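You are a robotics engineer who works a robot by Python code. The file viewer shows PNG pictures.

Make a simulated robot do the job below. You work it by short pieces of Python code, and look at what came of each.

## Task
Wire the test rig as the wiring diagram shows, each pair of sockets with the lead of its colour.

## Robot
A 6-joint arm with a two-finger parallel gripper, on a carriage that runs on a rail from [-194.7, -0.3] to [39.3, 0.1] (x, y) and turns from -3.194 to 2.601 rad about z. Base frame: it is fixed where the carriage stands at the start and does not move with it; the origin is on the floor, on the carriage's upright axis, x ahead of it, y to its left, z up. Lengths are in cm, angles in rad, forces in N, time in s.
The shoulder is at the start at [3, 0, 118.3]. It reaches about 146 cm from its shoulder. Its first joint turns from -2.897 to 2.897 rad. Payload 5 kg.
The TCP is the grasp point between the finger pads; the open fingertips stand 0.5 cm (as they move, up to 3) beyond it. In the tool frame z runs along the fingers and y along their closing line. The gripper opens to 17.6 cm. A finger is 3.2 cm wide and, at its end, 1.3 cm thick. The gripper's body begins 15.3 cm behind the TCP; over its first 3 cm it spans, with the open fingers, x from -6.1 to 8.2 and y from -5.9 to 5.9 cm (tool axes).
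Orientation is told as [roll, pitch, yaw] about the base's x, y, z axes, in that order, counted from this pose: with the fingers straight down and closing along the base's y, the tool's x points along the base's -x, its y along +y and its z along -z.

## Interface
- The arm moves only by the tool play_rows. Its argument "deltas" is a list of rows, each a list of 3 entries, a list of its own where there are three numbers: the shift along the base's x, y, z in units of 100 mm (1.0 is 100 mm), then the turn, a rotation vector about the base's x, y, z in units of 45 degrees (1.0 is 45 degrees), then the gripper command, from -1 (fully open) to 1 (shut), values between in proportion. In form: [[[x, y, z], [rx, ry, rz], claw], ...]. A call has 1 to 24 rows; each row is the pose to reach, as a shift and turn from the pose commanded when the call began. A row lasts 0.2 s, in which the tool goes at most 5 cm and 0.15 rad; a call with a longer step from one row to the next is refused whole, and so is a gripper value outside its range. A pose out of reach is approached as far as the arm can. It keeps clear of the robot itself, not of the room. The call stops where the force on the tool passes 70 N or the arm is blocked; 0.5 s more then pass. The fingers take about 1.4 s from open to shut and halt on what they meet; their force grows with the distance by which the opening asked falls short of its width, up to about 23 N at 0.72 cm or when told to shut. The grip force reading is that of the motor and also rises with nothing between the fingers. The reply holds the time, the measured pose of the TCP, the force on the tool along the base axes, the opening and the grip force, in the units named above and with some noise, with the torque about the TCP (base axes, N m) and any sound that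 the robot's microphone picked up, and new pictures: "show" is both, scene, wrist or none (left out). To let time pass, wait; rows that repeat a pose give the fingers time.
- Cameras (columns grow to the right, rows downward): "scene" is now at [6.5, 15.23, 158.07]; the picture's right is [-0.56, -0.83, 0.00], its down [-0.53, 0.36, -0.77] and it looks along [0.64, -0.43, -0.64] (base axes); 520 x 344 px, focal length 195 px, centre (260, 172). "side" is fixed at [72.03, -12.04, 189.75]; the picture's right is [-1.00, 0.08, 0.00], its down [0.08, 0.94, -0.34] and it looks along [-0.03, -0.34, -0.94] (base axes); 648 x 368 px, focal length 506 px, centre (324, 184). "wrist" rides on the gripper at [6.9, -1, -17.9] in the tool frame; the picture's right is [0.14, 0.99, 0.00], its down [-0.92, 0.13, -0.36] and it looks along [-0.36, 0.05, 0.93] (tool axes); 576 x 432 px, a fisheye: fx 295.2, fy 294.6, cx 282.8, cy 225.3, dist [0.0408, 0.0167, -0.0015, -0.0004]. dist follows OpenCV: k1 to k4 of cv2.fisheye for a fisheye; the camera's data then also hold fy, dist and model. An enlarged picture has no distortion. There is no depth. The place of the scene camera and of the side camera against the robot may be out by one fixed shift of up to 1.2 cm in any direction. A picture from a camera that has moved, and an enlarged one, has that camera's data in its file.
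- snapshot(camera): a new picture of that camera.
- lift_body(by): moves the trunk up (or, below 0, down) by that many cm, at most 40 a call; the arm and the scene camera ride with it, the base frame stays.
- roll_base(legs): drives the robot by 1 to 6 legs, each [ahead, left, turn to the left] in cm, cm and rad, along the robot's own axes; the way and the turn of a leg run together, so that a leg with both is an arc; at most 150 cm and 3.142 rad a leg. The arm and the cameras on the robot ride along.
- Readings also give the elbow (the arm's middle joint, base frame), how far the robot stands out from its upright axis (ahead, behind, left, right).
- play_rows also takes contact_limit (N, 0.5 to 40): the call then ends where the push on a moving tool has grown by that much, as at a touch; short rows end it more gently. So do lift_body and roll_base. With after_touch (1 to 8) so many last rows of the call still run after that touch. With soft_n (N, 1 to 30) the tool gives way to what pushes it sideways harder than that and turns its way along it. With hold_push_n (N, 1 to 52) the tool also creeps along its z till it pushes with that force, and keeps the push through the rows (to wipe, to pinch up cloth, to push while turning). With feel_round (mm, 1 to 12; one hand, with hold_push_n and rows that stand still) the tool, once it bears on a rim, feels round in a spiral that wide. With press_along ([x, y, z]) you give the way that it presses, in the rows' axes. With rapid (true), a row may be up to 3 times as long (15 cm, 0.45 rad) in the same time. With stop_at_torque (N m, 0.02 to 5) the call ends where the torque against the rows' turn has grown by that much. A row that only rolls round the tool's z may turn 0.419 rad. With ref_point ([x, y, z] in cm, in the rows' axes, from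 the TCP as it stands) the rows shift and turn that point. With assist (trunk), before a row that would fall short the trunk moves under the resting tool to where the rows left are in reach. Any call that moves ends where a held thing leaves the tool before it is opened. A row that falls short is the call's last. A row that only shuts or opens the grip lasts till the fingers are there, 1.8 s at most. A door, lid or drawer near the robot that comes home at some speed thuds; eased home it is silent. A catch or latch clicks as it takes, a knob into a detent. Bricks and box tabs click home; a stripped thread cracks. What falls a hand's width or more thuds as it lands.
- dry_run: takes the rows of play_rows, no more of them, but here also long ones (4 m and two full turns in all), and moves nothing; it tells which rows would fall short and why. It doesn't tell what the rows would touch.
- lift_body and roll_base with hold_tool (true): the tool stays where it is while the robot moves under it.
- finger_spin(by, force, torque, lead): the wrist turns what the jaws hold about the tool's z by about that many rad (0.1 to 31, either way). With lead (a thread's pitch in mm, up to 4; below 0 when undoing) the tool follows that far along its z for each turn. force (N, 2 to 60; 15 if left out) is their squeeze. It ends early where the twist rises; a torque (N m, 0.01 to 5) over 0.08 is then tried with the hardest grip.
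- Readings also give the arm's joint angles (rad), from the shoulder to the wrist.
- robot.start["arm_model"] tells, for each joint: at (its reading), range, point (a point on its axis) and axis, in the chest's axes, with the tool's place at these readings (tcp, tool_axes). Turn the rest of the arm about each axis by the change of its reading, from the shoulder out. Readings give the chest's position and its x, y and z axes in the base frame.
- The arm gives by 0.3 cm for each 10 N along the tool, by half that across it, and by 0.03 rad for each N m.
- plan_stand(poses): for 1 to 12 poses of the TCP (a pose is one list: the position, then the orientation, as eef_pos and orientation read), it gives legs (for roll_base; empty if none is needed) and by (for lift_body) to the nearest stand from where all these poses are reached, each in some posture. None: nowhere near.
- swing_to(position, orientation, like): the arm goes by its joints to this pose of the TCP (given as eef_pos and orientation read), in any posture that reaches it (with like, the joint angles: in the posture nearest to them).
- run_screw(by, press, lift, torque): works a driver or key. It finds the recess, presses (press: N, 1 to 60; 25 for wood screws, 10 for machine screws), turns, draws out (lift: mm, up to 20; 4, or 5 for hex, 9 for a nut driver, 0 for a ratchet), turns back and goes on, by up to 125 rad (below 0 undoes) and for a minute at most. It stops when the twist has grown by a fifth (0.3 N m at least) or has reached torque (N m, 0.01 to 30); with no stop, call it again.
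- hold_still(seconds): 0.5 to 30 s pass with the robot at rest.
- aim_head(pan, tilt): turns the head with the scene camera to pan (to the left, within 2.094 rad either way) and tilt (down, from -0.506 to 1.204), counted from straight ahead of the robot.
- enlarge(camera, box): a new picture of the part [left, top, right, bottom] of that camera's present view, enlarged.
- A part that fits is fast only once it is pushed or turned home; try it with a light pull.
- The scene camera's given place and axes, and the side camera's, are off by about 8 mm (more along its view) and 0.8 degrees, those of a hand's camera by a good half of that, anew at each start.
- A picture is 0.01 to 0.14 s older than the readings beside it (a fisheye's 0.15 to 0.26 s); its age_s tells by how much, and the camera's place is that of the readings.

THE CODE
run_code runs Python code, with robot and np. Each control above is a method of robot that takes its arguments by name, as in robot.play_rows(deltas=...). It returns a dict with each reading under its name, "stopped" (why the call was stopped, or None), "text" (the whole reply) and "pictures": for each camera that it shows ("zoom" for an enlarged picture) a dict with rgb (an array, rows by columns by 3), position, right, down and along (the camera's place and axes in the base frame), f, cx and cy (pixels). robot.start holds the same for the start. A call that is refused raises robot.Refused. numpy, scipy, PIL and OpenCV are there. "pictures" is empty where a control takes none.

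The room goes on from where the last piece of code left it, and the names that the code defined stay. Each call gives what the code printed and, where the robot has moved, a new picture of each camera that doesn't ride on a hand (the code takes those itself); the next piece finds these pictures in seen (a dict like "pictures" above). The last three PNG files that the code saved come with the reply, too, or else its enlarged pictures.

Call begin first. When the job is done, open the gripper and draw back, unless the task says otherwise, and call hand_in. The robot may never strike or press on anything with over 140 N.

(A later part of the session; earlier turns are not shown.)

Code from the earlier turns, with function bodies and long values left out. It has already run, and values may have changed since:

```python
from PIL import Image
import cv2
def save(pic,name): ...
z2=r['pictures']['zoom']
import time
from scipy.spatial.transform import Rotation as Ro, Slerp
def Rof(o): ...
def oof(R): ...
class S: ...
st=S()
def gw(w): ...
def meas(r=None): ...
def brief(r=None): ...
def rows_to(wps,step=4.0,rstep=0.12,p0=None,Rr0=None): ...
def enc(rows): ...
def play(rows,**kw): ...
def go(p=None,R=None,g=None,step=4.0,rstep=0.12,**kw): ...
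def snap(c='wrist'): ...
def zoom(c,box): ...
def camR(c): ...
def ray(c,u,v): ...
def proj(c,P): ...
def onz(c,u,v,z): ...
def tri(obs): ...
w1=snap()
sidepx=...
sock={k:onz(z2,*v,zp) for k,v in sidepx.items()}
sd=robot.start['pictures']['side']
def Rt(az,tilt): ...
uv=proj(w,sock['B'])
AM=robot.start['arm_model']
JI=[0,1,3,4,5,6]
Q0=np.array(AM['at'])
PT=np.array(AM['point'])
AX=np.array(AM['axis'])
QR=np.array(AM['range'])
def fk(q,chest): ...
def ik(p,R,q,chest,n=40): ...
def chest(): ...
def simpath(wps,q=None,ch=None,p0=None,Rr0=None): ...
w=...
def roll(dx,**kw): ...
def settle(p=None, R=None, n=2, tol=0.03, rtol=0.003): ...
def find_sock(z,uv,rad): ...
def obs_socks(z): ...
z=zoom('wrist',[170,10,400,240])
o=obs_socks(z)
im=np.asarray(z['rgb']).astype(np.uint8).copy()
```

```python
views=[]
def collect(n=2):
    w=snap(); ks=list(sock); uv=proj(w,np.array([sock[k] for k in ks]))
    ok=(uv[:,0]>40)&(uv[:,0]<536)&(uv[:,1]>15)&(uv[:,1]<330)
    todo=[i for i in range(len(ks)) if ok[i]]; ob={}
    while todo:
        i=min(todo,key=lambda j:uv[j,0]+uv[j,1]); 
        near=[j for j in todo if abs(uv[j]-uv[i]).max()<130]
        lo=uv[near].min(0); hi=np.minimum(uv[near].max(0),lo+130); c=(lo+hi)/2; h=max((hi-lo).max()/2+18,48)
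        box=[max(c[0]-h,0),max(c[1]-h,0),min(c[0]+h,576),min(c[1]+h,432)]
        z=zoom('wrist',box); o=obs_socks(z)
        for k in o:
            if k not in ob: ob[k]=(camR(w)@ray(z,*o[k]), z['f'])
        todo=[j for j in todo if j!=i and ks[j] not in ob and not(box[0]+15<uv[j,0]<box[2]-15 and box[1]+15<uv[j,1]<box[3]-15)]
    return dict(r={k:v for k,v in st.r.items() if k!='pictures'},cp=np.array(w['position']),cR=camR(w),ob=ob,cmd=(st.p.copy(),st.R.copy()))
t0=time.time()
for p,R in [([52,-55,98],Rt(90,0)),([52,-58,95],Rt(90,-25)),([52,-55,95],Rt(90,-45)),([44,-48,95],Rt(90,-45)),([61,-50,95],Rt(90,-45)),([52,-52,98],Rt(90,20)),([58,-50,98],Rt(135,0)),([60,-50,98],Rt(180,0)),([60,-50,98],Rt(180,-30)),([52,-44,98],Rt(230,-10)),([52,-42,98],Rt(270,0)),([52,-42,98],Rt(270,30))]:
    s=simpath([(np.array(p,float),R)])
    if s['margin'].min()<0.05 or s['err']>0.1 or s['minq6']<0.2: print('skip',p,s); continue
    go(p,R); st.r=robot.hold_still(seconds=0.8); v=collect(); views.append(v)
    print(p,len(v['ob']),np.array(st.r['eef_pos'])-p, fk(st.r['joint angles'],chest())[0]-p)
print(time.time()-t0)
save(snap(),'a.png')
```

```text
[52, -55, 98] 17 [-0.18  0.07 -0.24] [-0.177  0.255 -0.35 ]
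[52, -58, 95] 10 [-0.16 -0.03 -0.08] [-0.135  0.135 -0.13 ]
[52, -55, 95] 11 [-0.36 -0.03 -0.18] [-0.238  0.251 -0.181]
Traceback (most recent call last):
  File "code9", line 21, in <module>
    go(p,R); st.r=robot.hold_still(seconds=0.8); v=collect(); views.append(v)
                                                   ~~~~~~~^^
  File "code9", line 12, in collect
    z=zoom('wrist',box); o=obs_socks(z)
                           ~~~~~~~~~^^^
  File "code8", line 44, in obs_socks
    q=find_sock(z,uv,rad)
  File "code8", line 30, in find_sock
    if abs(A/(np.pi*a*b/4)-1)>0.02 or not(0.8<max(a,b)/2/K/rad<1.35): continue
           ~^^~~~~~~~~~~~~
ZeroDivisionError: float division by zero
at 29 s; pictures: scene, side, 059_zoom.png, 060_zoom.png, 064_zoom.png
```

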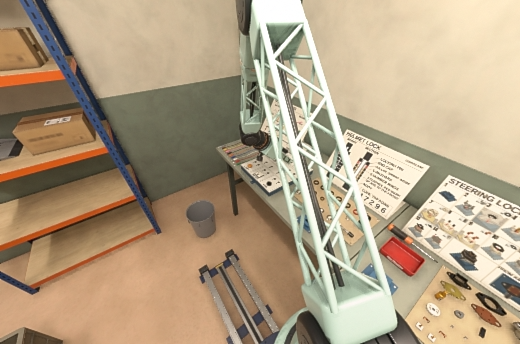

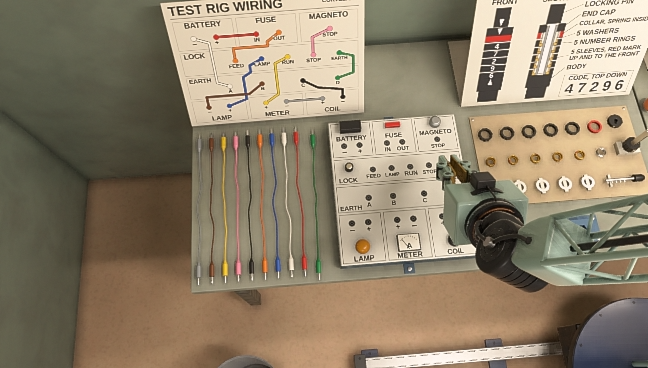

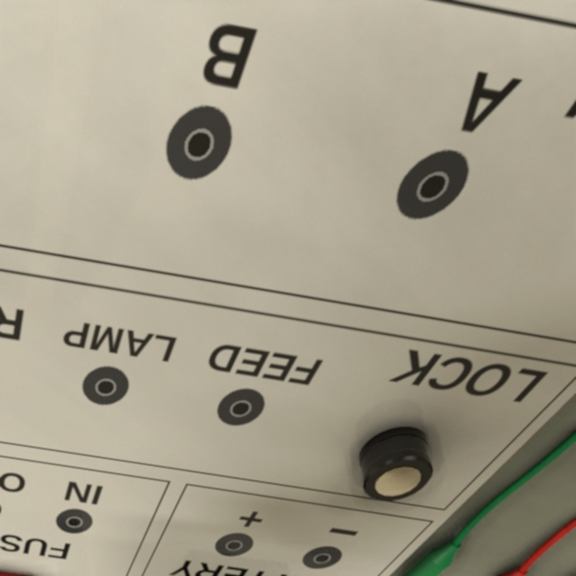

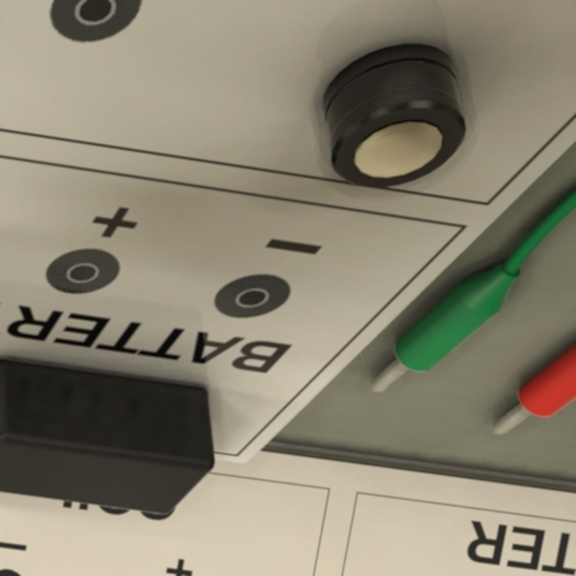

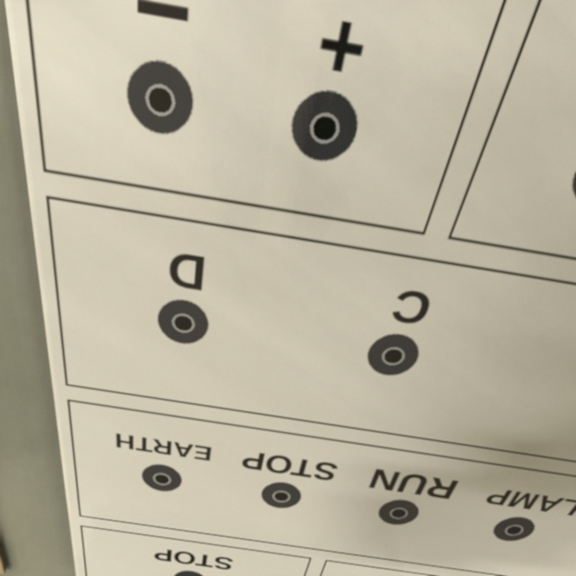

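```python
def ortho(pic,c,half,res,z=None,hy=None):
    # picture as the side camera sees it: right = -x, down = +y
    z=c[2] if z is None else z; hy=half if hy is None else hy
    xs=c[0]-np.arange(-half,half+1e-9,res); ys=c[1]+np.arange(-hy,hy+1e-9,res)
    X,Y=np.meshgrid(xs,ys); P=np.stack([X,Y,np.full_like(X,z)],-1); uv=proj(pic,P).astype(np.float32)
    im=cv2.remap(np.asarray(pic['rgb']).astype(np.uint8),uv[...,0],uv[...,1],cv2.INTER_CUBIC if True else 0,borderMode=cv2.BORDER_CONSTANT,borderValue=(255,0,255))
    return im,xs,ys
RES=0.025
def mk_t(R1=0.6):
    a=np.arange(-0.8,0.8001,RES); X,Y=np.meshgrid(a,a); r=np.hypot(X,Y)
    t=np.where(r<R1,60.,200.); t[(r>0.21)&(r<0.26)]=130; t[r<=0.21]=35
    return cv2.GaussianBlur(t.astype(np.float32),(0,0),1.0)
TS=mk_t()
def find_sock2(z,P,search=1.0,thr=0.93):
    im,xs,ys=ortho(z,P,0.8+search,RES); g=cv2.cvtColor(im,cv2.COLOR_RGB2GRAY).astype(np.float32)
    m=cv2.matchTemplate(g,TS,cv2.TM_CCOEFF_NORMED); _,s,_,(i,j)=cv2.minMaxLoc(m)
    if s<thr or i in(0,m.shape[1]-1) or j in(0,m.shape[0]-1): return None,s
    di=(m[j,i-1]-m[j,i+1])/(2*(m[j,i-1]-2*m[j,i]+m[j,i+1])); dj=(m[j-1,i]-m[j+1,i])/(2*(m[j-1,i]-2*m[j,i]+m[j+1,i]))
    h=TS.shape[0]//2
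    return np.array([xs[0]-(i+di+h)*RES,ys[0]+(j+dj+h)*RES,P[2]]),s
def obs_socks(z,search=1.0,thr=0.92,keys=None):
    out={}; H,Wd=z['rgb'].shape[:2]
    for k in (keys or sock):
        P=sock[k]
        if (P-z['position'])@z['along']<3: continue
        uv=proj(z,P)
        if 8<uv[0]<Wd-8 and 8<uv[1]<H-8:
            Q,s=find_sock2(z,P,search,thr)
            if Q is not None: out[k]=proj(z,Q)
    return out
views=[]
t0=time.time()
for p,R in [([44,-48,95],Rt(90,-45)),([52,-55,95],Rt(90,-45)),([61,-50,95],Rt(90,-45)),([52,-58,95],Rt(90,-25)),([52,-55,98],Rt(90,0)),([52,-52,98],Rt(90,20)),([58,-50,98],Rt(135,0)),([60,-50,98],Rt(180,0)),([60,-50,98],Rt(180,-25)),([52,-44,98],Rt(230,-10)),([52,-42,98],Rt(270,0)),([52,-42,98],Rt(270,30))]:
    s=simpath([(np.array(p,float),R)])
    if s['margin'].min()<0.05 or s['err']>0.1 or s['minq6']<0.2: print('skip',p,s); continue
    go(p,R); st.r=robot.hold_still(seconds=0.8); v=collect(); views.append(v)
    print(p,len(v['ob']),np.array(st.r['eef_pos'])-p, fk(st.r['joint angles'],chest())[0]-p)
print(time.time()-t0)
save(snap(),'a.png')
```

```text
[44, -48, 95] 1 [-0.24  0.15 -0.11] [-0.191  0.33  -0.262]
[52, -55, 95] 0 [-0.21 -0.08 -0.21] [-0.138  0.2   -0.264]
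[61, -50, 95] 1 [-0.27  0.02 -0.11] [-0.103  0.21  -0.115]
[52, -58, 95] 0 [-0.34  0.21 -0.22] [-0.159  0.3   -0.206]
[52, -55, 98] 0 [-0.47 -0.01  0.04] [-0.253  0.242 -0.149]
[52, -52, 98] 0 [-0.39  0.09 -0.06] [-0.26   0.24  -0.255]
[58, -50, 98] 0 [-0.36  0.08 -0.11] [-0.274  0.326 -0.128]
[60, -50, 98] 0 [-0.4  -0.03 -0.26] [-0.339  0.231 -0.162]
[60, -50, 98] 0 [-0.37  0.   -0.3 ] [-0.351  0.254 -0.236]
[52, -44, 98] 0 [-0.51 -0.08  0.04] [-0.474  0.181 -0.027]
[52, -42, 98] 0 [-0.43 -0.03 -0.09] [-0.365  0.274 -0.02 ]
[52, -42, 98] 0 [-0.36  0.09 -0.13] [-0.3    0.26  -0.142]
72.40445685386658
at 55 s; pictures: scene, side, a.png
```

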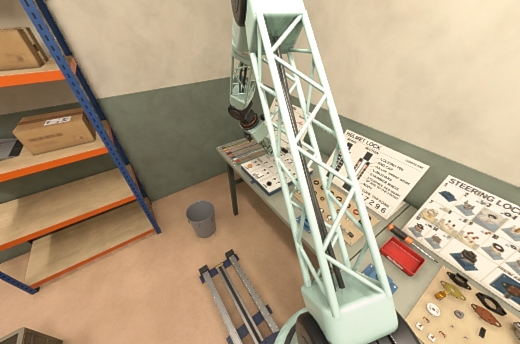

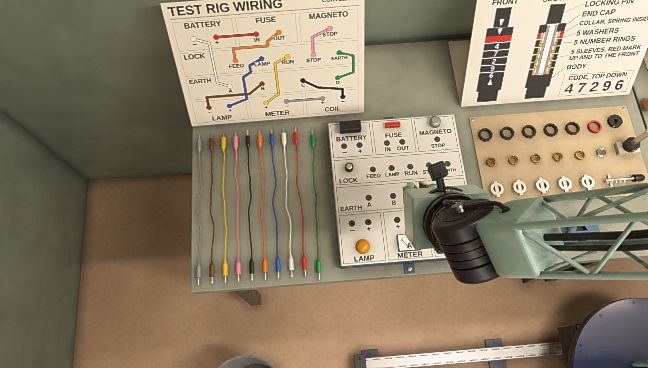

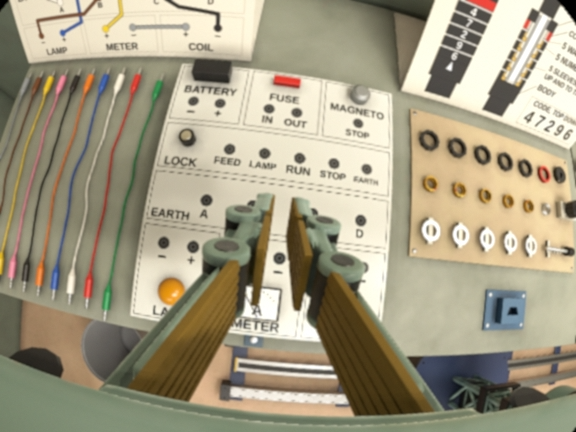

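```python
z=zoom('wrist',[180,85,310,215])
ims=[]
for k in ['BAT-','IN','FEED','LLAMP']:
    im,xs,ys=ortho(z,sock[k],1.8,RES); ims.append(cv2.resize(im,None,fx=2,fy=2)); print(k,find_sock2(z,sock[k],1.0,0.5))
Image.fromarray(np.hstack(ims)).save('a.png')
g=cv2.cvtColor(im,cv2.COLOR_RGB2GRAY); Q,s=find_sock2(z,sock['LLAMP'],1.0,0.5)
im,xs,ys=ortho(z,Q,1.0,RES); print(cv2.cvtColor(im,cv2.COLOR_RGB2GRAY)[40,:])
```

```text
BAT- (array([ 63.743, -57.996,  85.055]), 0.8367584943771362)
IN (array([ 54.25 , -57.977,  85.055]), 0.852816641330719)
FEED (array([ 58.045, -51.997,  85.055]), 0.8705468773841858)
LLAMP (array([ 53.964, -51.995,  85.055]), 0.8653296828269958)
[195 195 196 196 196 196 197 196 195 195 195 194 188 160 111  72  61  62  63  62  64  64  64  63  62  62  68  91 121 135 119  81  49  40  42  43  43  42  43
  43  40  42  42  41  42  41  41  45  63 100 132 139 116  83  67  64  64  64  64  64  64  64  63  64  63  67  92 137 178 198 201 202 201 200 200 201 201 200
 200 200 200]
at 55 s; pictures: a.png
```

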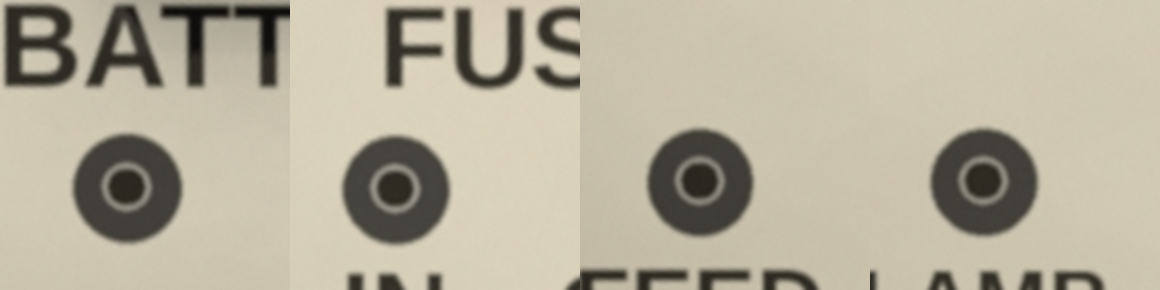

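```python
def mk_t():
    a=np.arange(-0.9,0.9001,RES); X,Y=np.meshgrid(a,a); r=np.hypot(X,Y)
    t=np.where(r<0.67,63.,198.); t[(r>0.235)&(r<0.315)]=150; t[r<=0.235]=42
    return cv2.GaussianBlur(t.astype(np.float32),(0,0),1.3)
TS=mk_t()
print([find_sock2(z,sock[k],1.1,0.5)[1] for k in ['BAT-','IN','FEED','LLAMP']])
st.p=st.p+np.array([-0.35,0.03,-0.13])
views=[]
for p,R in [([44,-48,95],Rt(90,-45)),([52,-55,95],Rt(90,-45)),([61,-50,95],Rt(90,-45)),([52,-58,95],Rt(90,-25)),([52,-55,98],Rt(90,0)),([52,-52,98],Rt(90,20)),([58,-50,98],Rt(135,0)),([60,-50,98],Rt(180,0)),([60,-50,98],Rt(180,-25)),([52,-44,98],Rt(230,-10)),([52,-42,98],Rt(270,0)),([52,-42,98],Rt(270,30))][::-1]:
    s=simpath([(np.array(p,float),R)])
    if s['margin'].min()<0.05 or s['err']>0.1 or s['minq6']<0.2: print('skip',p,s); continue
    go(p,R); st.r=robot.hold_still(seconds=0.8); v=collect(); views.append(v)
    print(p,len(v['ob']),np.array(st.r['eef_pos'])-p, fk(st.r['joint angles'],chest())[0]-p)
save(snap(),'a.png')
```

```text
[0.9923248887062073, 0.9913920760154724, 0.9908830523490906, 0.9902390837669373]
[52, -42, 98] 13 [-0.07 -0.08  0.08] [0.062 0.078 0.008]
[52, -42, 98] 18 [ 0.04  0.06 -0.06] [0.02  0.261 0.004]
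[52, -44, 98] 17 [ 0.03 -0.02 -0.04] [0.096 0.17  0.044]
[60, -50, 98] 12 [0.05 0.01 0.13] [0.152 0.176 0.165]
[60, -50, 98] 15 [-0.01  0.02  0.05] [ 0.109  0.26  -0.085]
[58, -50, 98] 15 [0.07 0.02 0.04] [ 0.131  0.193 -0.027]
[52, -52, 98] 4 [-0.1   0.   -0.01] [0.086 0.252 0.014]
[52, -55, 98] 12 [-0.14  0.02  0.05] [ 0.036  0.2   -0.067]
[52, -58, 95] 12 [-0.06 -0.01  0.11] [0.181 0.222 0.041]
[61, -50, 95] 6 [-0.21 -0.06  0.  ] [-0.049  0.149 -0.008]
[52, -55, 95] 12 [-0.22 -0.11  0.23] [-0.041  0.066  0.107]
[44, -48, 95] 15 [-0.1   0.05 -0.09] [-0.171  0.226 -0.135]
at 82 s; pictures: scene, side, a.png
```

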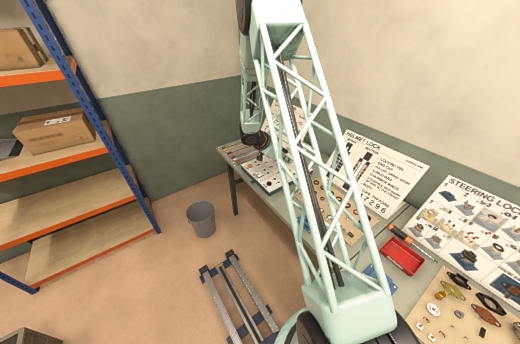

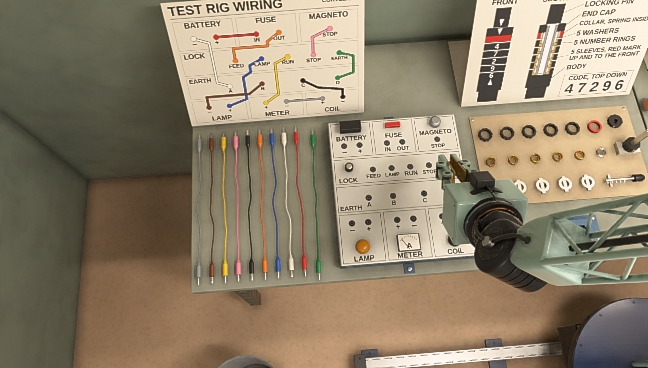

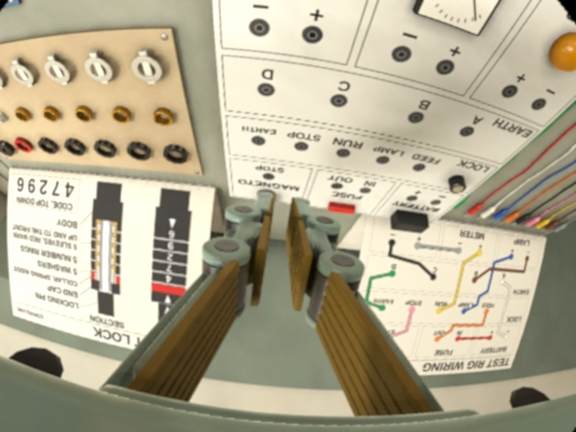

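```python
from scipy.optimize import least_squares
KS=list(sock)
# nominal mount
Xs=[];
for v in views:
    p,R=meas(v['r']); Xs.append((R.T@(v['cp']-p),R.T@v['cR'].T))
cpos0=np.mean([x[0] for x in Xs],0); cR0=Ro.from_matrix([x[1] for x in Xs]).mean().as_matrix()
print(cpos0,np.std([x[0] for x in Xs],0)); print(cR0)
def unpack(x):
    cp=cpos0+x[:3]; cR=cR0@Ro.from_rotvec(x[3:6]).as_matrix(); zp=x[6]
    Ssk={k:np.r_[x[7+2*i:9+2*i],zp] for i,k in enumerate(KS)}
    D=x[47:].reshape(-1,6); return cp,cR,Ssk,D
def res(x,mode='meas',split=False):
    cp,cR,Ssk,D=unpack(x); a=[];b=[]
    for v,d in zip(views,D):
        if mode=='meas': p,R=meas(v['r'])
        elif mode=='fk': p,R=fk(v['r']['joint angles'],np.array(v['r']['chest position']))[:2]
        else: p,R=v['cmd']
        p=p+d[:3]; R=Ro.from_rotvec(d[3:]).as_matrix()@R
        C=p+R@cp; Rc=R@cR
        for k,(u,f) in v['ob'].items():
            q=Rc.T@(Ssk[k]-C); q/=np.linalg.norm(q); a+=list(np.cross(q,u/np.linalg.norm(u))/0.0005)
        b+=list(d[:3]/0.08)+list(d[3:]/0.003)
    if split: return np.array(a),np.array(b)
    return np.r_[a,b,x[:3]/0.5,x[3:6]/0.01]
x0=np.r_[np.zeros(6),85.05,np.concatenate([sock[k][:2] for k in KS]),np.zeros(6*len(views))]
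sols={}
for mode in ['meas','fk','cmd']:
    so=least_squares(res,x0,args=(mode,),loss='soft_l1',f_scale=2); sols[mode]=so.x
    a,b=res(so.x,mode,True); cp,cR,Ssk,D=unpack(so.x)
    print(mode,'rms',a.std(),np.abs(a).max(),'mount',so.x[:6],'z',so.x[6],'Dstd',D.std(0),'B',Ssk['B'])
cp,cR,Ssk,D=unpack(sols['meas'])
for k in KS: print(k,Ssk[k])
print(D)
```

```text
[  6.922  -0.93  -17.877] [0.127 0.068 0.073]
[[ 0.138 -0.923 -0.359]
 [ 0.99   0.129  0.049]
 [ 0.001 -0.362  0.932]]
meas rms 0.14012097023510245 0.7307457788357508 mount [ 0.394  0.03  -0.143 -0.002  0.003 -0.   ] z 83.68486746748185 Dstd [0.041 0.03  0.056 0.001 0.001 0.001] B [ 54.367 -46.205  83.685]
fk rms 0.13072280756817242 0.7379254584612416 mount [ 0.388 -0.021 -0.267 -0.002  0.004 -0.001] z 83.61530414759216 Dstd [0.034 0.046 0.037 0.001 0.001 0.001] B [ 54.467 -45.989  83.615]
cmd rms 0.1441575220918578 0.6894346827175935 mount [ 0.343 -0.09  -0.059 -0.001  0.006  0.003] z 83.57110883370005 Dstd [0.059 0.055 0.053 0.001 0.001 0.002] B [ 54.403 -46.235  83.571]
BAT- [ 64.152 -59.17   83.685]
BAT+ [ 60.563 -59.172  83.685]
IN [ 54.169 -59.17   83.685]
OUT [ 50.588 -59.172  83.685]
MSTOP [ 42.403 -59.171  83.685]
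FEED [ 58.164 -52.878  83.685]
LLAMP [ 53.868 -52.879  83.685]
RUN [ 49.581 -52.88   83.685]
LSTOP [ 45.293 -52.88   83.685]
LEARTH [ 41.007 -52.88   83.685]
A [ 59.851 -46.205  83.685]
B [ 54.367 -46.205  83.685]
C [ 47.386 -46.206  83.685]
D [ 41.404 -46.209  83.685]
LAMP- [ 64.143 -40.616  83.685]
LAMP+ [ 60.555 -40.614  83.685]
MET+ [ 54.164 -40.617  83.685]
MET- [ 50.584 -40.618  83.685]
COIL+ [ 44.197 -40.621  83.685]
COIL- [ 40.608 -40.622  83.685]
[[ 0.083 -0.004 -0.076 -0.001 -0.001  0.002]
 [-0.039 -0.055  0.094 -0.001  0.001 -0.001]
 [-0.008  0.051  0.047  0.001 -0.001  0.   ]
 [-0.01   0.026  0.019 -0.    -0.    -0.002]
 [ 0.023  0.009 -0.032 -0.    -0.     0.001]
 [-0.054 -0.012 -0.002  0.001  0.     0.001]
 [ 0.035 -0.029  0.043 -0.001 -0.001 -0.   ]
 [ 0.032  0.01  -0.057  0.002 -0.    -0.001]
 [ 0.014  0.043 -0.035  0.    -0.001  0.   ]
 [-0.001 -0.034  0.064  0.001  0.001 -0.   ]
 [ 0.001  0.01  -0.092 -0.002  0.    -0.001]
 [-0.076 -0.014  0.024 -0.     0.     0.001]]
at 82 s; pictures: none, as the robot has not moved
```

```python
CP,CRm,sock,_=unpack(sols['meas']); sock={k:v.copy() for k,v in sock.items()}; ZP=sock['B'][2]
def fixw(pic,pose=None):
    p,R=meas() if pose is None else pose
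    c=dict(pic); Rc=R@CRm; c['position']=p+R@CP; c['right'],c['down'],c['along']=Rc.T; return c
go([50,-45,105],Rt(90,0))
go([74,-38,118],Rt(90,0)); brief()
zs_=[zoom('side',b) for b in ([335,130,410,185],[395,130,470,185],[335,185,410,240],[395,185,470,240])]
sock_old={k:onz(z2,*v,ZP) for k,v in sidepx.items()}
obs=[]
for z in zs_:
    for k in KS:
        uv=proj(z,sock_old[k])
        if 25<uv[0]<623 and 25<uv[1]<343:
            Q,s=find_sock2(z,sock_old[k],0.6,0.9)
            if Q is not None: obs.append((k,camR(z)@ray(z,*proj(z,Q))))
print(len(obs))
SP0=np.array(sd['position']); SR0=Ro.from_matrix(camR(sd).T).as_matrix()
def rs(x):
    Rc=SR0@Ro.from_rotvec(x[3:]).as_matrix(); o=[]
    for k,u in obs:
        q=Rc.T@(sock[k]-SP0-x[:3]); o+=list(np.cross(q/np.linalg.norm(q),u)/0.0001)
    return np.r_[o,x[:3]/1.0,x[3:]/0.015]
so=least_squares(rs,np.zeros(6)); print(so.x,so.fun[:-6].std(),np.sqrt(np.diag(np.linalg.inv(so.jac.T@so.jac))))
SP=SP0+so.x[:3]; SR=SR0@Ro.from_rotvec(so.x[3:]).as_matrix()
def fixs(pic):
    c=dict(pic); c['position']=SP; c['right'],c['down'],c['along']=SR.T; return c
save(snap('side'),'a.png')
```

```text
t 86.1 p [74.07, -37.83, 118.06] o [-0.004, -0.003, -1.574] F [0.3, 1.3, -0.2] w 1.2 gf 0.0 q [0.363, 1.038, 0.0, 0.546, -0.005, 1.56, 1.208] stop None
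22
[ 0.081  0.46   1.029 -0.001 -0.006 -0.004] 0.11546490192133346 [0.152 0.138 0.09  0.001 0.001 0.   ]
at 86 s; pictures: scene, side, a.png
```

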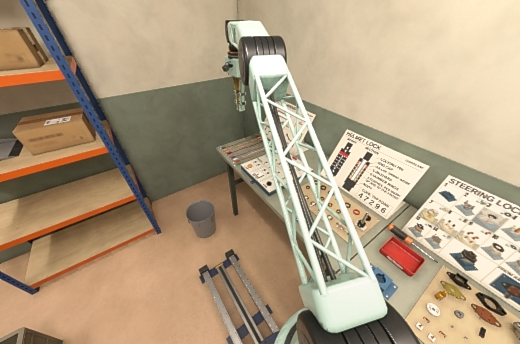

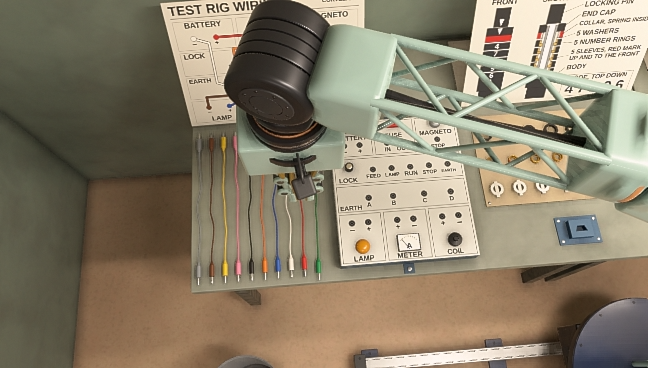

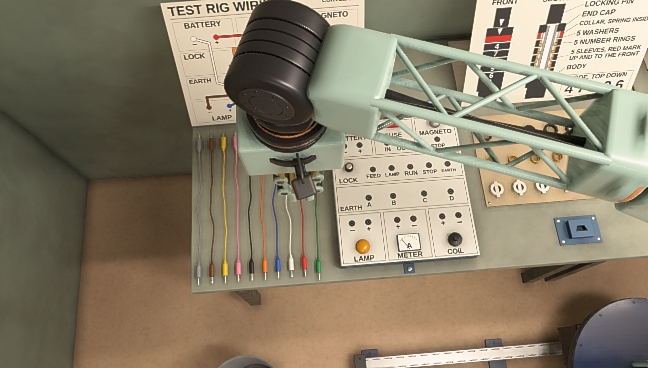

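```python
Pq=np.array([72,-32,130.]); vy=SP-Pq; vy[0]=0; vy/=np.linalg.norm(vy); vz=np.array([1.,0,0])
Rs=np.stack([np.cross(vy,vz),vy,vz],1)
s=simpath([(np.array([66,-35,118.]),Rt(90,0)),(Pq,Rs)]); print(s)
if s['margin'].min()>0.05 and s['minq6']>0.2:
    go([66,-35,118.]); go(Pq,Rs); st.r=robot.hold_still(seconds=0.8); brief()
    def tool_ortho(pic,yoff,x0=-4,x1=4,z0=-6,z1=5,res=0.0125,pose=None,grid=True):
        p,R=meas() if pose is None else pose
        zs=np.arange(z0,z1,res); xs=np.arange(x1,x0,-res); Z,X=np.meshgrid(zs,xs)
        P=p+X[...,None]*R[:,0]+yoff*R[:,1]+Z[...,None]*R[:,2]; uv=proj(pic,P).astype(np.float32)
        im=cv2.remap(np.asarray(pic['rgb']).astype(np.uint8),uv[...,0],uv[...,1],cv2.INTER_CUBIC)
        if grid:
            for a in range(int(np.ceil(z0)),int(z1)+1):
                for b in range(int(np.ceil(x0)),int(x1)+1):
                    c=(int(round((a-z0)/res)),int(round((x1-b)/res))); cv2.drawMarker(im,c,(255,0,0) if (a or b) else (0,0,255),cv2.MARKER_CROSS,9,1)
        return im
    uv=proj(fixs(sd),Pq); z=fixs(zoom('side',[uv[0]-60,uv[1]-40,uv[0]+70,uv[1]+40]))
    Image.fromarray(tool_ortho(z,1.0)).save('a.png')
    save(zoom('side',[uv[0]-60,uv[1]-120,uv[0]+320,uv[1]+120]),'b.png')
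```

```text
{'q': array([ 0.469,  0.637,  0.   ,  1.956,  2.606,  1.087, -1.626]), 'margin': array([2.393, 1.115, 0.609, 0.257, 0.562, 1.376]), 'minq6': np.float64(0.25997539341270726), 'err': np.float64(0.0008886923201060893), 'dq': np.float64(0.44642937249927755)}
t 92.8 p [71.99, -31.99, 130.03] o [1.572, -0.32, -1.568] F [-0.3, -0.3, -0.3] w 1.2 gf 0.1 q [0.468, 0.637, 0.0, 1.958, 2.602, 1.091, -1.621] stop None
at 93 s; pictures: scene, side, a.png, b.png
```

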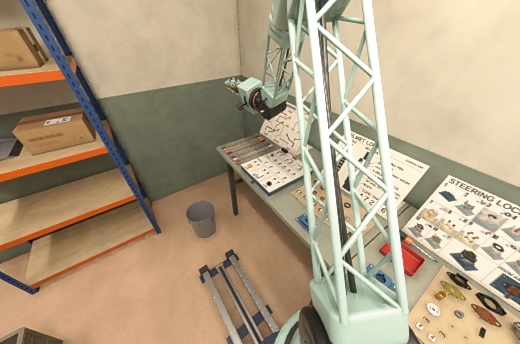

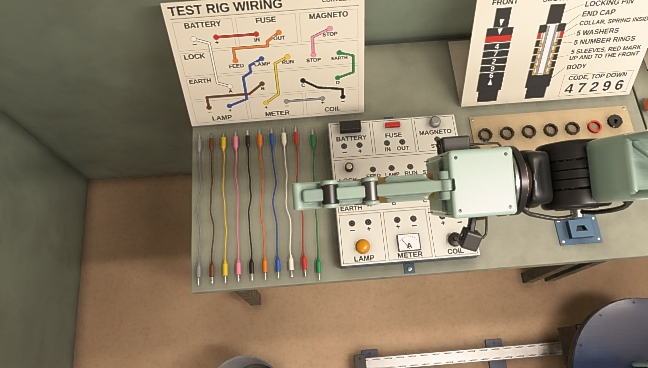

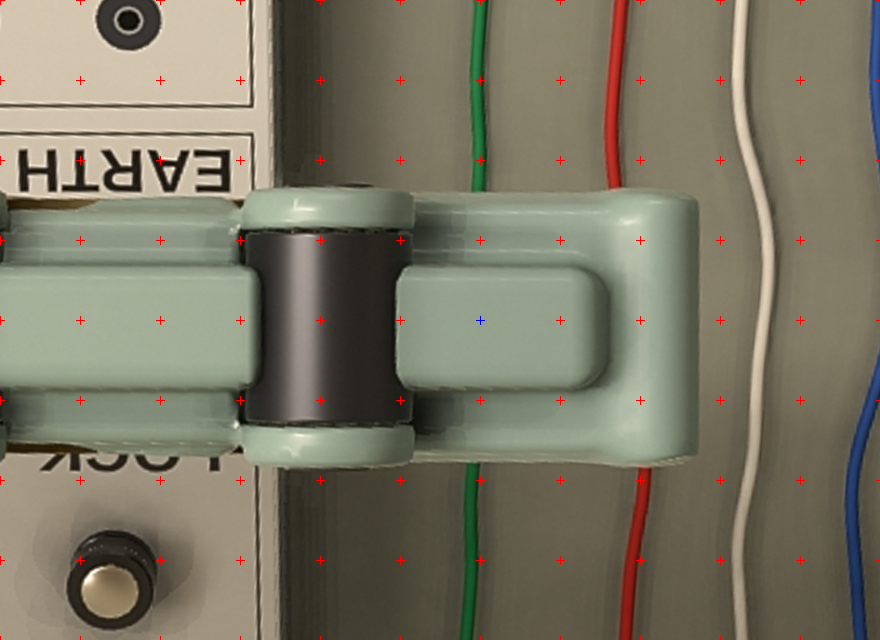

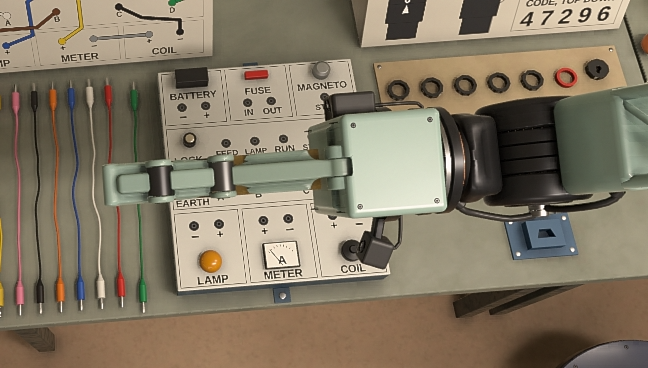

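```python
go([66,-35,118.],Rt(90,0)); brief()
s=simpath([(np.array([70,-48,100.]),Rt(200,0)),(np.array([74,-54,92.]),Rt(270,45))]); print(s)
go([70,-48,100.],Rt(200,0)); go([74,-54,92.],Rt(270,45)); st.r=robot.hold_still(seconds=0.8); brief()
wf=fixw(snap()); save(wf,'a.png')
def zat(cam,P,half=48):
    c=fixw(WREF) if cam=='wrist' else fixs(sd); uv=proj(c,np.array(P,float))
    if cam=='wrist':
        u=np.clip(uv[0],half,576-half); v=np.clip(uv[1],half,432-half); return fixw(zoom('wrist',[u-half,v-half,u+half,v+half]))
    hx=half*54/48; hy=hx*368/648; u=np.clip(uv[0],hx,648-hx); v=np.clip(uv[1],hy,368-hy)
    return fixs(zoom('side',[u-hx,v-hy,u+hx,v+hy]))
WREF={k:v for k,v in wf.items() if k!='rgb'}
zw=zat('wrist',[75,-63,81.3],60); zsd=zat('side',[78,-63,81.3])
save(zw,'b.png'); save(zsd,'c.png')
```

```text
t 96.8 p [65.93, -34.89, 117.99] o [0.005, -0.004, -1.573] F [1.1, 0.2, 0.2] w 1.2 gf 0.0 q [0.365, 0.808, 0.0, 1.044, -0.002, 1.285, 1.204] stop None
{'q': array([ 0.3  ,  1.179,  0.   ,  1.004, -0.974,  0.955, -1.278]), 'margin': array([2.392, 0.875, 0.683, 1.888, 0.715, 1.723]), 'minq6': np.float64(0.9554037549062365), 'err': np.float64(0.000107374078838594), 'dq': np.float64(0.08454345577246736)}
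t 104.1 p [74.04, -53.99, 92.11] o [-0.001, 0.785, 1.565] F [1.3, 0.4, 0.6] w 1.2 gf 0.0 q [0.297, 1.18, 0.0, 1.0, -0.972, 0.96, -1.278] stop None
at 104 s; pictures: scene, side, a.png, b.png, c.png
```

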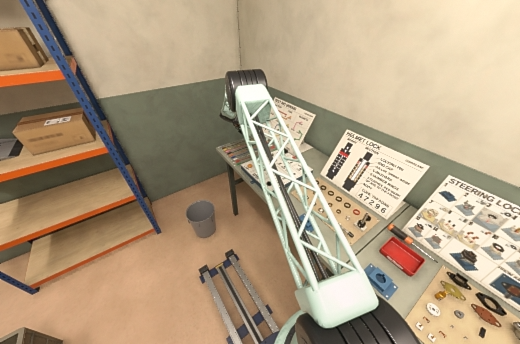

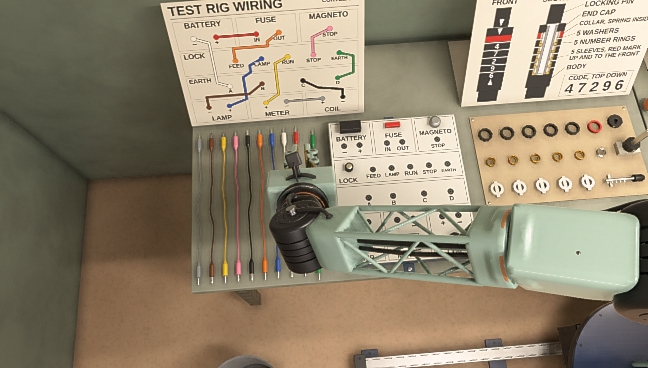

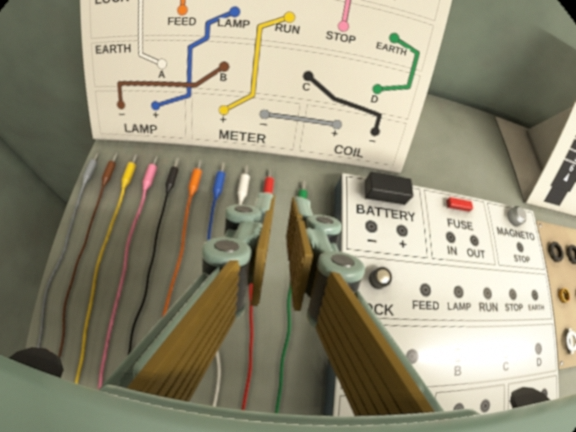

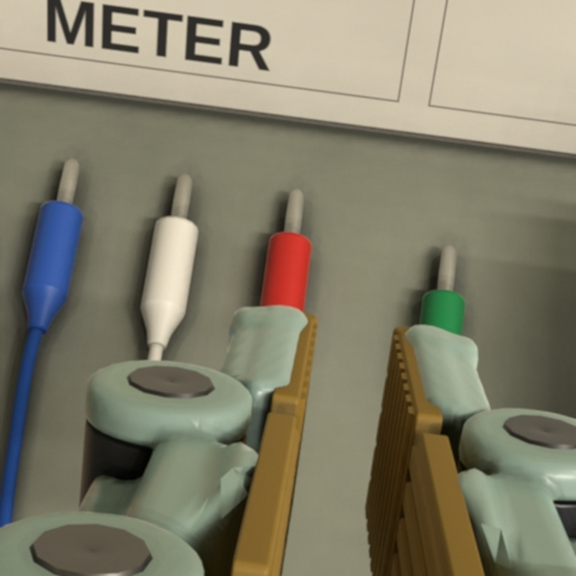

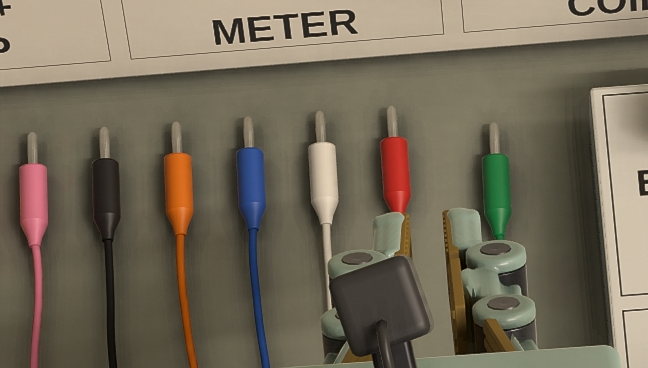

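```python
for nm,a,b in [('blue',(73,158),(248,116)),('white',(185,174),(319,110)),('red',(297,189),(391,106)),('green',(450,245),(493,122))]:
    print(nm,tri([(zw,*a),(zsd,*b)]))
def gridim(pic,c,half,res,z,hy=None,step=1):
    im,xs,ys=ortho(pic,np.array([c[0],c[1],z]),half,res,hy=hy); im=im.copy()
    for a in range(int(np.ceil(xs[-1]/step))*step,int(xs[0])+1,step):
        u=int(round((xs[0]-a)/res)); cv2.putText(im,str(a),(u-9,12),0,0.4,(0,255,255),1)
        for b in range(int(np.ceil(ys[0]/step))*step,int(np.floor(ys[-1]))+1,step):
            v=int(round((b-ys[0])/res)); cv2.drawMarker(im,(u,v),(0,255,255),cv2.MARKER_CROSS,5,1)
    for b in range(int(np.ceil(ys[0]/step))*step,int(np.floor(ys[-1]))+1,step):
        cv2.putText(im,str(b),(0,int(round((b-ys[0])/res))+4),0,0.4,(0,255,255),1)
    return im
def sv(im,n): Image.fromarray(np.ascontiguousarray(im)).save(n)
zt=tri([(zw,185,174),(zsd,319,110)])[2]
sv(gridim(zw,[77,-64],6,0.015,zt,hy=4),'a.png'); sv(gridim(zsd,[77,-64],6,0.015,zt,hy=4),'b.png')
```

```text
blue [ 80.985 -66.459  80.988]
white [ 78.171 -66.72   80.559]
red [ 75.264 -66.644  80.643]
green [ 71.186 -65.747  80.362]
at 104 s; pictures: a.png, b.png
```

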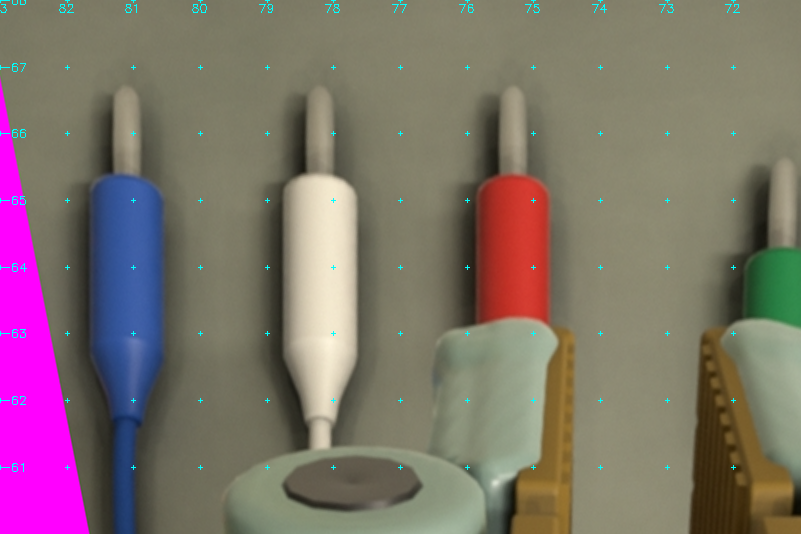

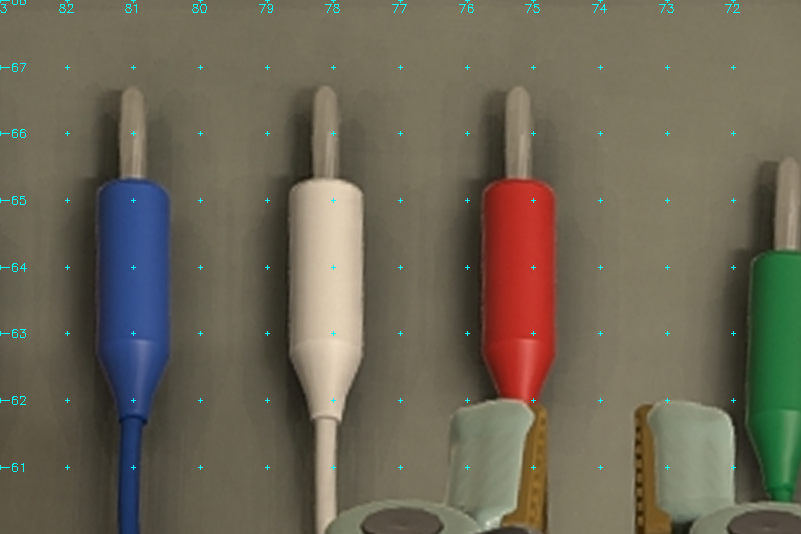

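```python
ZT=80.0
CT=np.array([-1.6,0,2.7])
def tcp_for(corner,R): return np.array(corner,float)-R@CT
def wz(P,half=48):
    global WREF
    p,R=meas(); c=dict(WREF); c=fixw(c); uv=proj(c,np.array(P,float))
    u=np.clip(uv[0],half,576-half); v=np.clip(uv[1],half,432-half)
    return fixw(zoom('wrist',[u-half,v-half,u+half,v+half]))
def rest(t=0.6):
    st.r=robot.hold_still(seconds=t); return st.r
Rg=Rt(270,60)
tg=tcp_for([75.27,-63.35,ZT+2.0],Rg); print(tg,simpath([(tg,Rg)]))
go(tg+[0,0,4],Rg,g=gw(1.65)); go(tg,step=1.5); rest(); brief()
z=wz([75.27,-63.35,80.55]); save(z,'a.png'); sv(gridim(z,[75.3,-64],4,0.0125,80.55,hy=4),'b.png')
save(zat('side',[75,-60,82],70),'c.png')
```

```text
[ 75.27  -61.812  84.736] {'q': array([ 0.319,  1.379,  0.   ,  0.841, -1.293,  1.026, -1.086]), 'margin': array([2.543, 0.681, 0.806, 1.569, 0.982, 1.783]), 'minq6': np.float64(0.9650561082067762), 'err': np.float64(0.0006543765678840428), 'dq': np.float64(0.08273902412112455)}
t 107.5 p [75.26, -61.84, 84.9] o [0.005, 1.051, 1.568] F [-0.2, 0.3, -0.3] w 1.66 gf 0.0 q [0.316, 1.382, 0.0, 0.834, -1.292, 1.033, -1.089] stop None
at 107 s; pictures: scene, side, a.png, b.png, c.png
```

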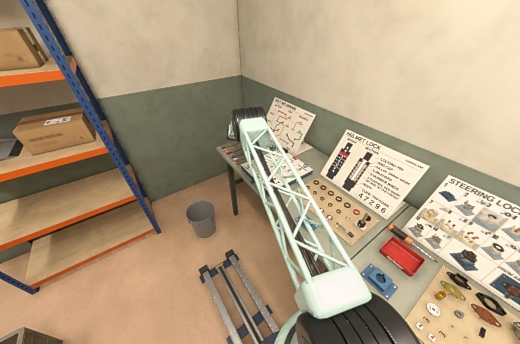

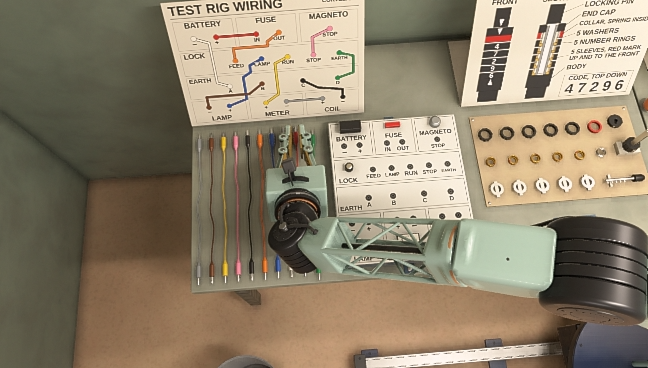

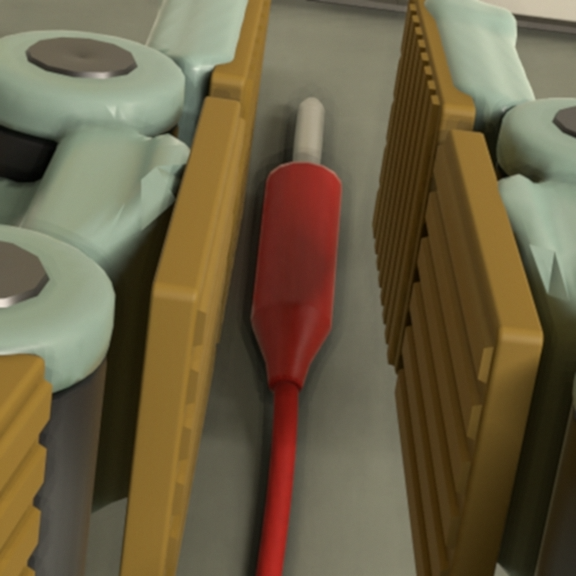

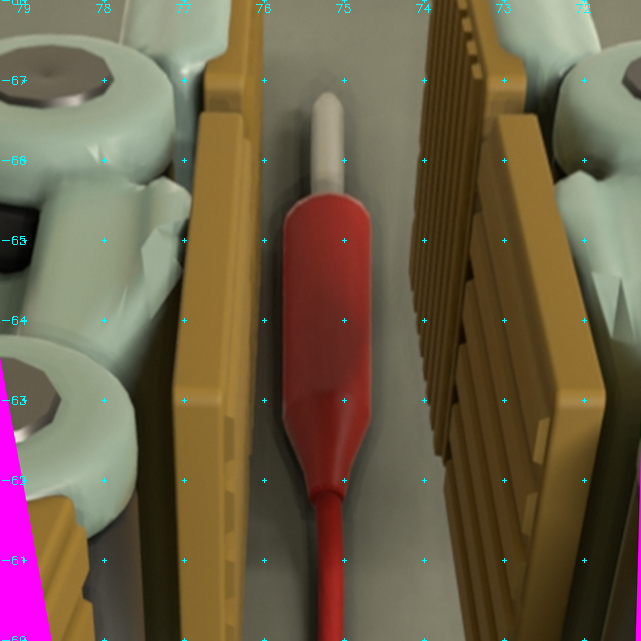

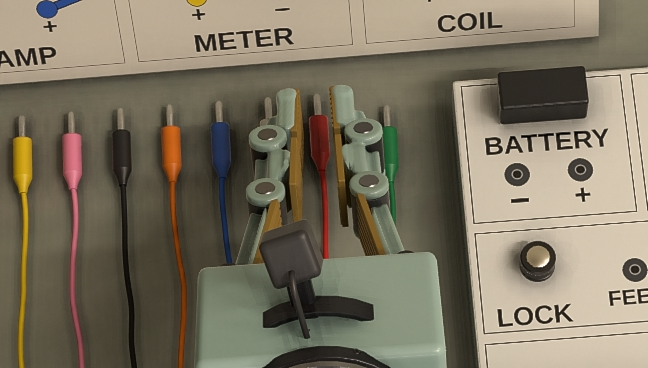

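```python
def creep(d,step=0.04,lim=3.0,**kw):
    d=np.array(d,float); n=max(1,int(np.ceil(np.linalg.norm(d)/step))); p0=st.p.copy()
    rows=[(p0+d*(i+1)/n,st.R,st.g) for i in range(n)]
    return play(rows,contact_limit=lim,**kw)
def corner():
    p,R=meas(); return p+R@CT
go(st.p+[-0.05,0,-0.6],step=0.5)
r=creep([0,0,-1.0],0.12,4); brief(); print(corner())
if not r['stopped']:
    r=creep([0,0,-0.9],0.04,3); brief(); print(corner())
print(r['text'])
rest(); print(st.r['text'][:200])
z=wz([75.27,-63.35,80.55]); save(z,'a.png')
```

```text
t 110.3 p [75.17, -62.03, 83.33] o [0.005, 1.051, 1.568] F [-0.5, -0.1, -0.3] w 1.66 gf 0.0 q [0.316, 1.403, 0.0, 0.82, -1.297, 1.03, -1.08] stop None
[ 75.152 -63.579  80.6  ]
STOPPED: stopped in row 14: the force on the tool changed by as much as was asked; the commanded pose now lies on the row's line, as far along as the tool got
t 113.5 p [75.27, -61.75, 82.78] o [0.005, 1.051, 1.568] F [1.0, 0.3, 0.4] w 1.66 gf 0.0 q [0.316, 1.408, 0.0, 0.813, -1.297, 1.031, -1.08] stop stopped in row 14: the force on the tool changed by as much as was asked; the commanded pose now lies on the row's line, as far along as the tool got
[ 75.252 -63.299  80.05 ]
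time_s: 113.5
eef_pos: [75.27, -61.75, 82.78]
orientation: [0.005, 1.051, 1.568]
wrist_force: [1.0, 0.3, 0.4]
ft_torque: [0.0, 0.01, 0.0]
gripper_width: 1.66
grasp_force: 0.0
joint angles: [0.316, 1.408, 0.0, 0.813, -1.297, 1.031, -1.08]
elbow: [37.42, -20.16, 124.0]
joints allow a turn about the tool's z of: [4.014, -1.92]
trunk travel left (down, up): [-15.0, 20.0]
robot x, y, heading: [-27.18, 0.33, -0.001]
stands out: [109.6, 190.5, 35.7, 64.7]
chest position: [-27.27, -0.09, 118.26]
chest axes: [[1.0, -0.0025, 0.0], [0.0025, 1.0, 0.0], [0.0, 0.0, 1.0]]
head pan, tilt: [-0.597, 0.689]
stopped in row 14: the force on the tool changed by as much as was asked; the commanded pose now lies on the row's line, as far along as the tool got
time_s: 114.1
eef_pos: [75.27, -61.75, 82.78]
orientation: [0.005, 1.051, 1.568]
wrist_force: [-0.7, -0.4, 0.7]
mean force: [-0.06, -0.29, 0.17]
ft_torque: [0.01, -0.01, -0.01]
gripper_width: 1.66
gra
at 114 s; pictures: scene, side, a.png
```

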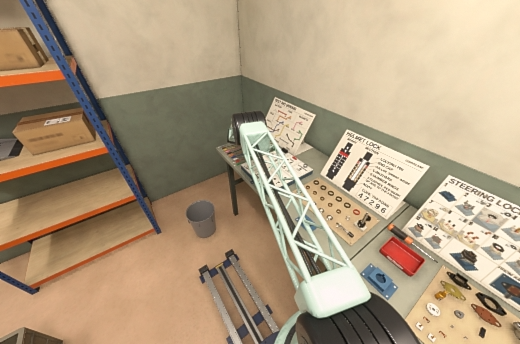

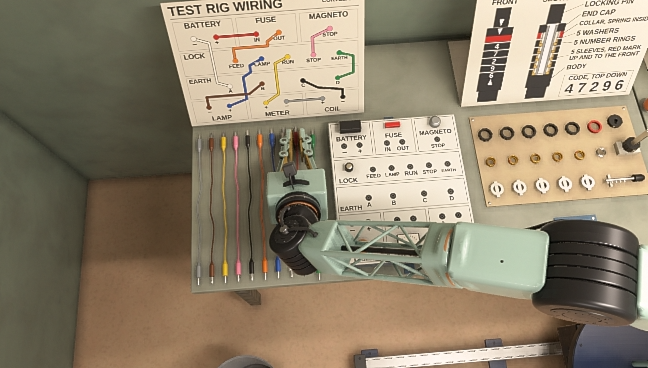

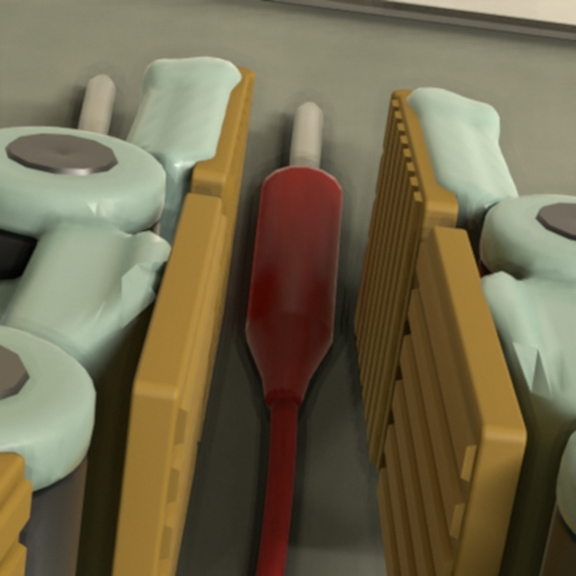

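```python
chs=np.array([v['r']['chest position'] for v in views]); print(chs.mean(0),chs.std(0))
CHB=chs.mean(0)
for v in views: v['r2']=dict(v['r']); 
def res2(x,split=False):
    cp,cR,Ssk,D=unpack(x); a=[];b=[]
    for v,d in zip(views,D):
        p,R=v['fk']
        p=p+d[:3]; R=Ro.from_rotvec(d[3:]).as_matrix()@R
        C=p+R@cp; Rc=R@cR
        for k,(u,f) in v['ob'].items():
            q=Rc.T@(Ssk[k]-C); q/=np.linalg.norm(q); a+=list(np.cross(q,u/np.linalg.norm(u))/0.0002)
        b+=list(d[:3]/0.05)+list(d[3:]/0.0015)
    if split: return np.array(a),np.array(b)
    return np.r_[a,b,x[:3]/0.5,x[3:6]/0.01]
for v in views: v['fk']=fk(v['r']['joint angles'],CHB)[:2]
so=least_squares(res2,sols['fk']); cp,cR,Ssk,D=unpack(so.x); print(so.x[:7],D.std(0),Ssk['B'],Ssk['BAT-']-Ssk['COIL-'])
dd=np.array([meas(v['r'])[0]-v['fk'][0] for v in views]); print(dd.mean(0),dd.std(0))
dt=np.array([v['fk'][1].T@(meas(v['r'])[0]-v['fk'][0]) for v in views]); print(dt.mean(0),dt.std(0))
dr=np.array([Ro.from_matrix(meas(v['r'])[1]@v['fk'][1].T).as_rotvec() for v in views]); print(dr.mean(0),dr.std(0))
dd=np.array([v['cmd'][0]-v['fk'][0] for v in views]); print(dd.mean(0),dd.std(0))
print(fk(st.r['joint angles'],CHB)[0])
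```

```text
[-27.27  -0.09 118.26] [0. 0. 0.]
[ 0.389 -0.019 -0.277 -0.002  0.004 -0.001 83.615] [0.035 0.048 0.039 0.001 0.001 0.001] [ 54.469 -45.987  83.615] [ 23.747 -18.554   0.   ]
[-0.111 -0.196  0.036] [0.086 0.029 0.071]
[-0.039 -0.117  0.003] [0.175 0.115 0.081]
[-0.    -0.    -0.002] [0.001 0.001 0.001]
[-0.051 -0.188 -0.005] [0.095 0.062 0.078]
[ 75.519 -61.62   82.919]
at 114 s; pictures: none, as the robot has not moved
```

```python
sv(gridim(z,[75.3,-64],3,0.01,80.55+0.05,hy=3.5),'a.png'); print(corner())
go(st.p+[0,0,0.05]); go(g=1.0); rest(); brief()
z=wz([75.27,-63.35,80.55]); save(z,'b.png')
go(st.p+[0,0.3,3],step=0.5); rest(); brief()
z=wz(corner()+[0,0,0.5]); save(z,'c.png'); zr1=z; pose1=meas()
```

```text
[ 75.252 -63.299  80.05 ]
t 116.2 p [75.27, -61.84, 82.79] o [0.003, 1.051, 1.568] F [0.2, -0.2, 0.4] w 1.03 gf 22.9 q [0.316, 1.407, 0.0, 0.82, -1.299, 1.03, -1.075] stop None
t 118.6 p [75.21, -61.38, 85.82] o [0.001, 1.051, 1.569] F [0.3, -0.3, -1.0] w 1.01 gf 23.1 q [0.314, 1.365, 0.0, 0.852, -1.293, 1.033, -1.086] stop None
at 119 s; pictures: scene, side, a.png, b.png, c.png
```

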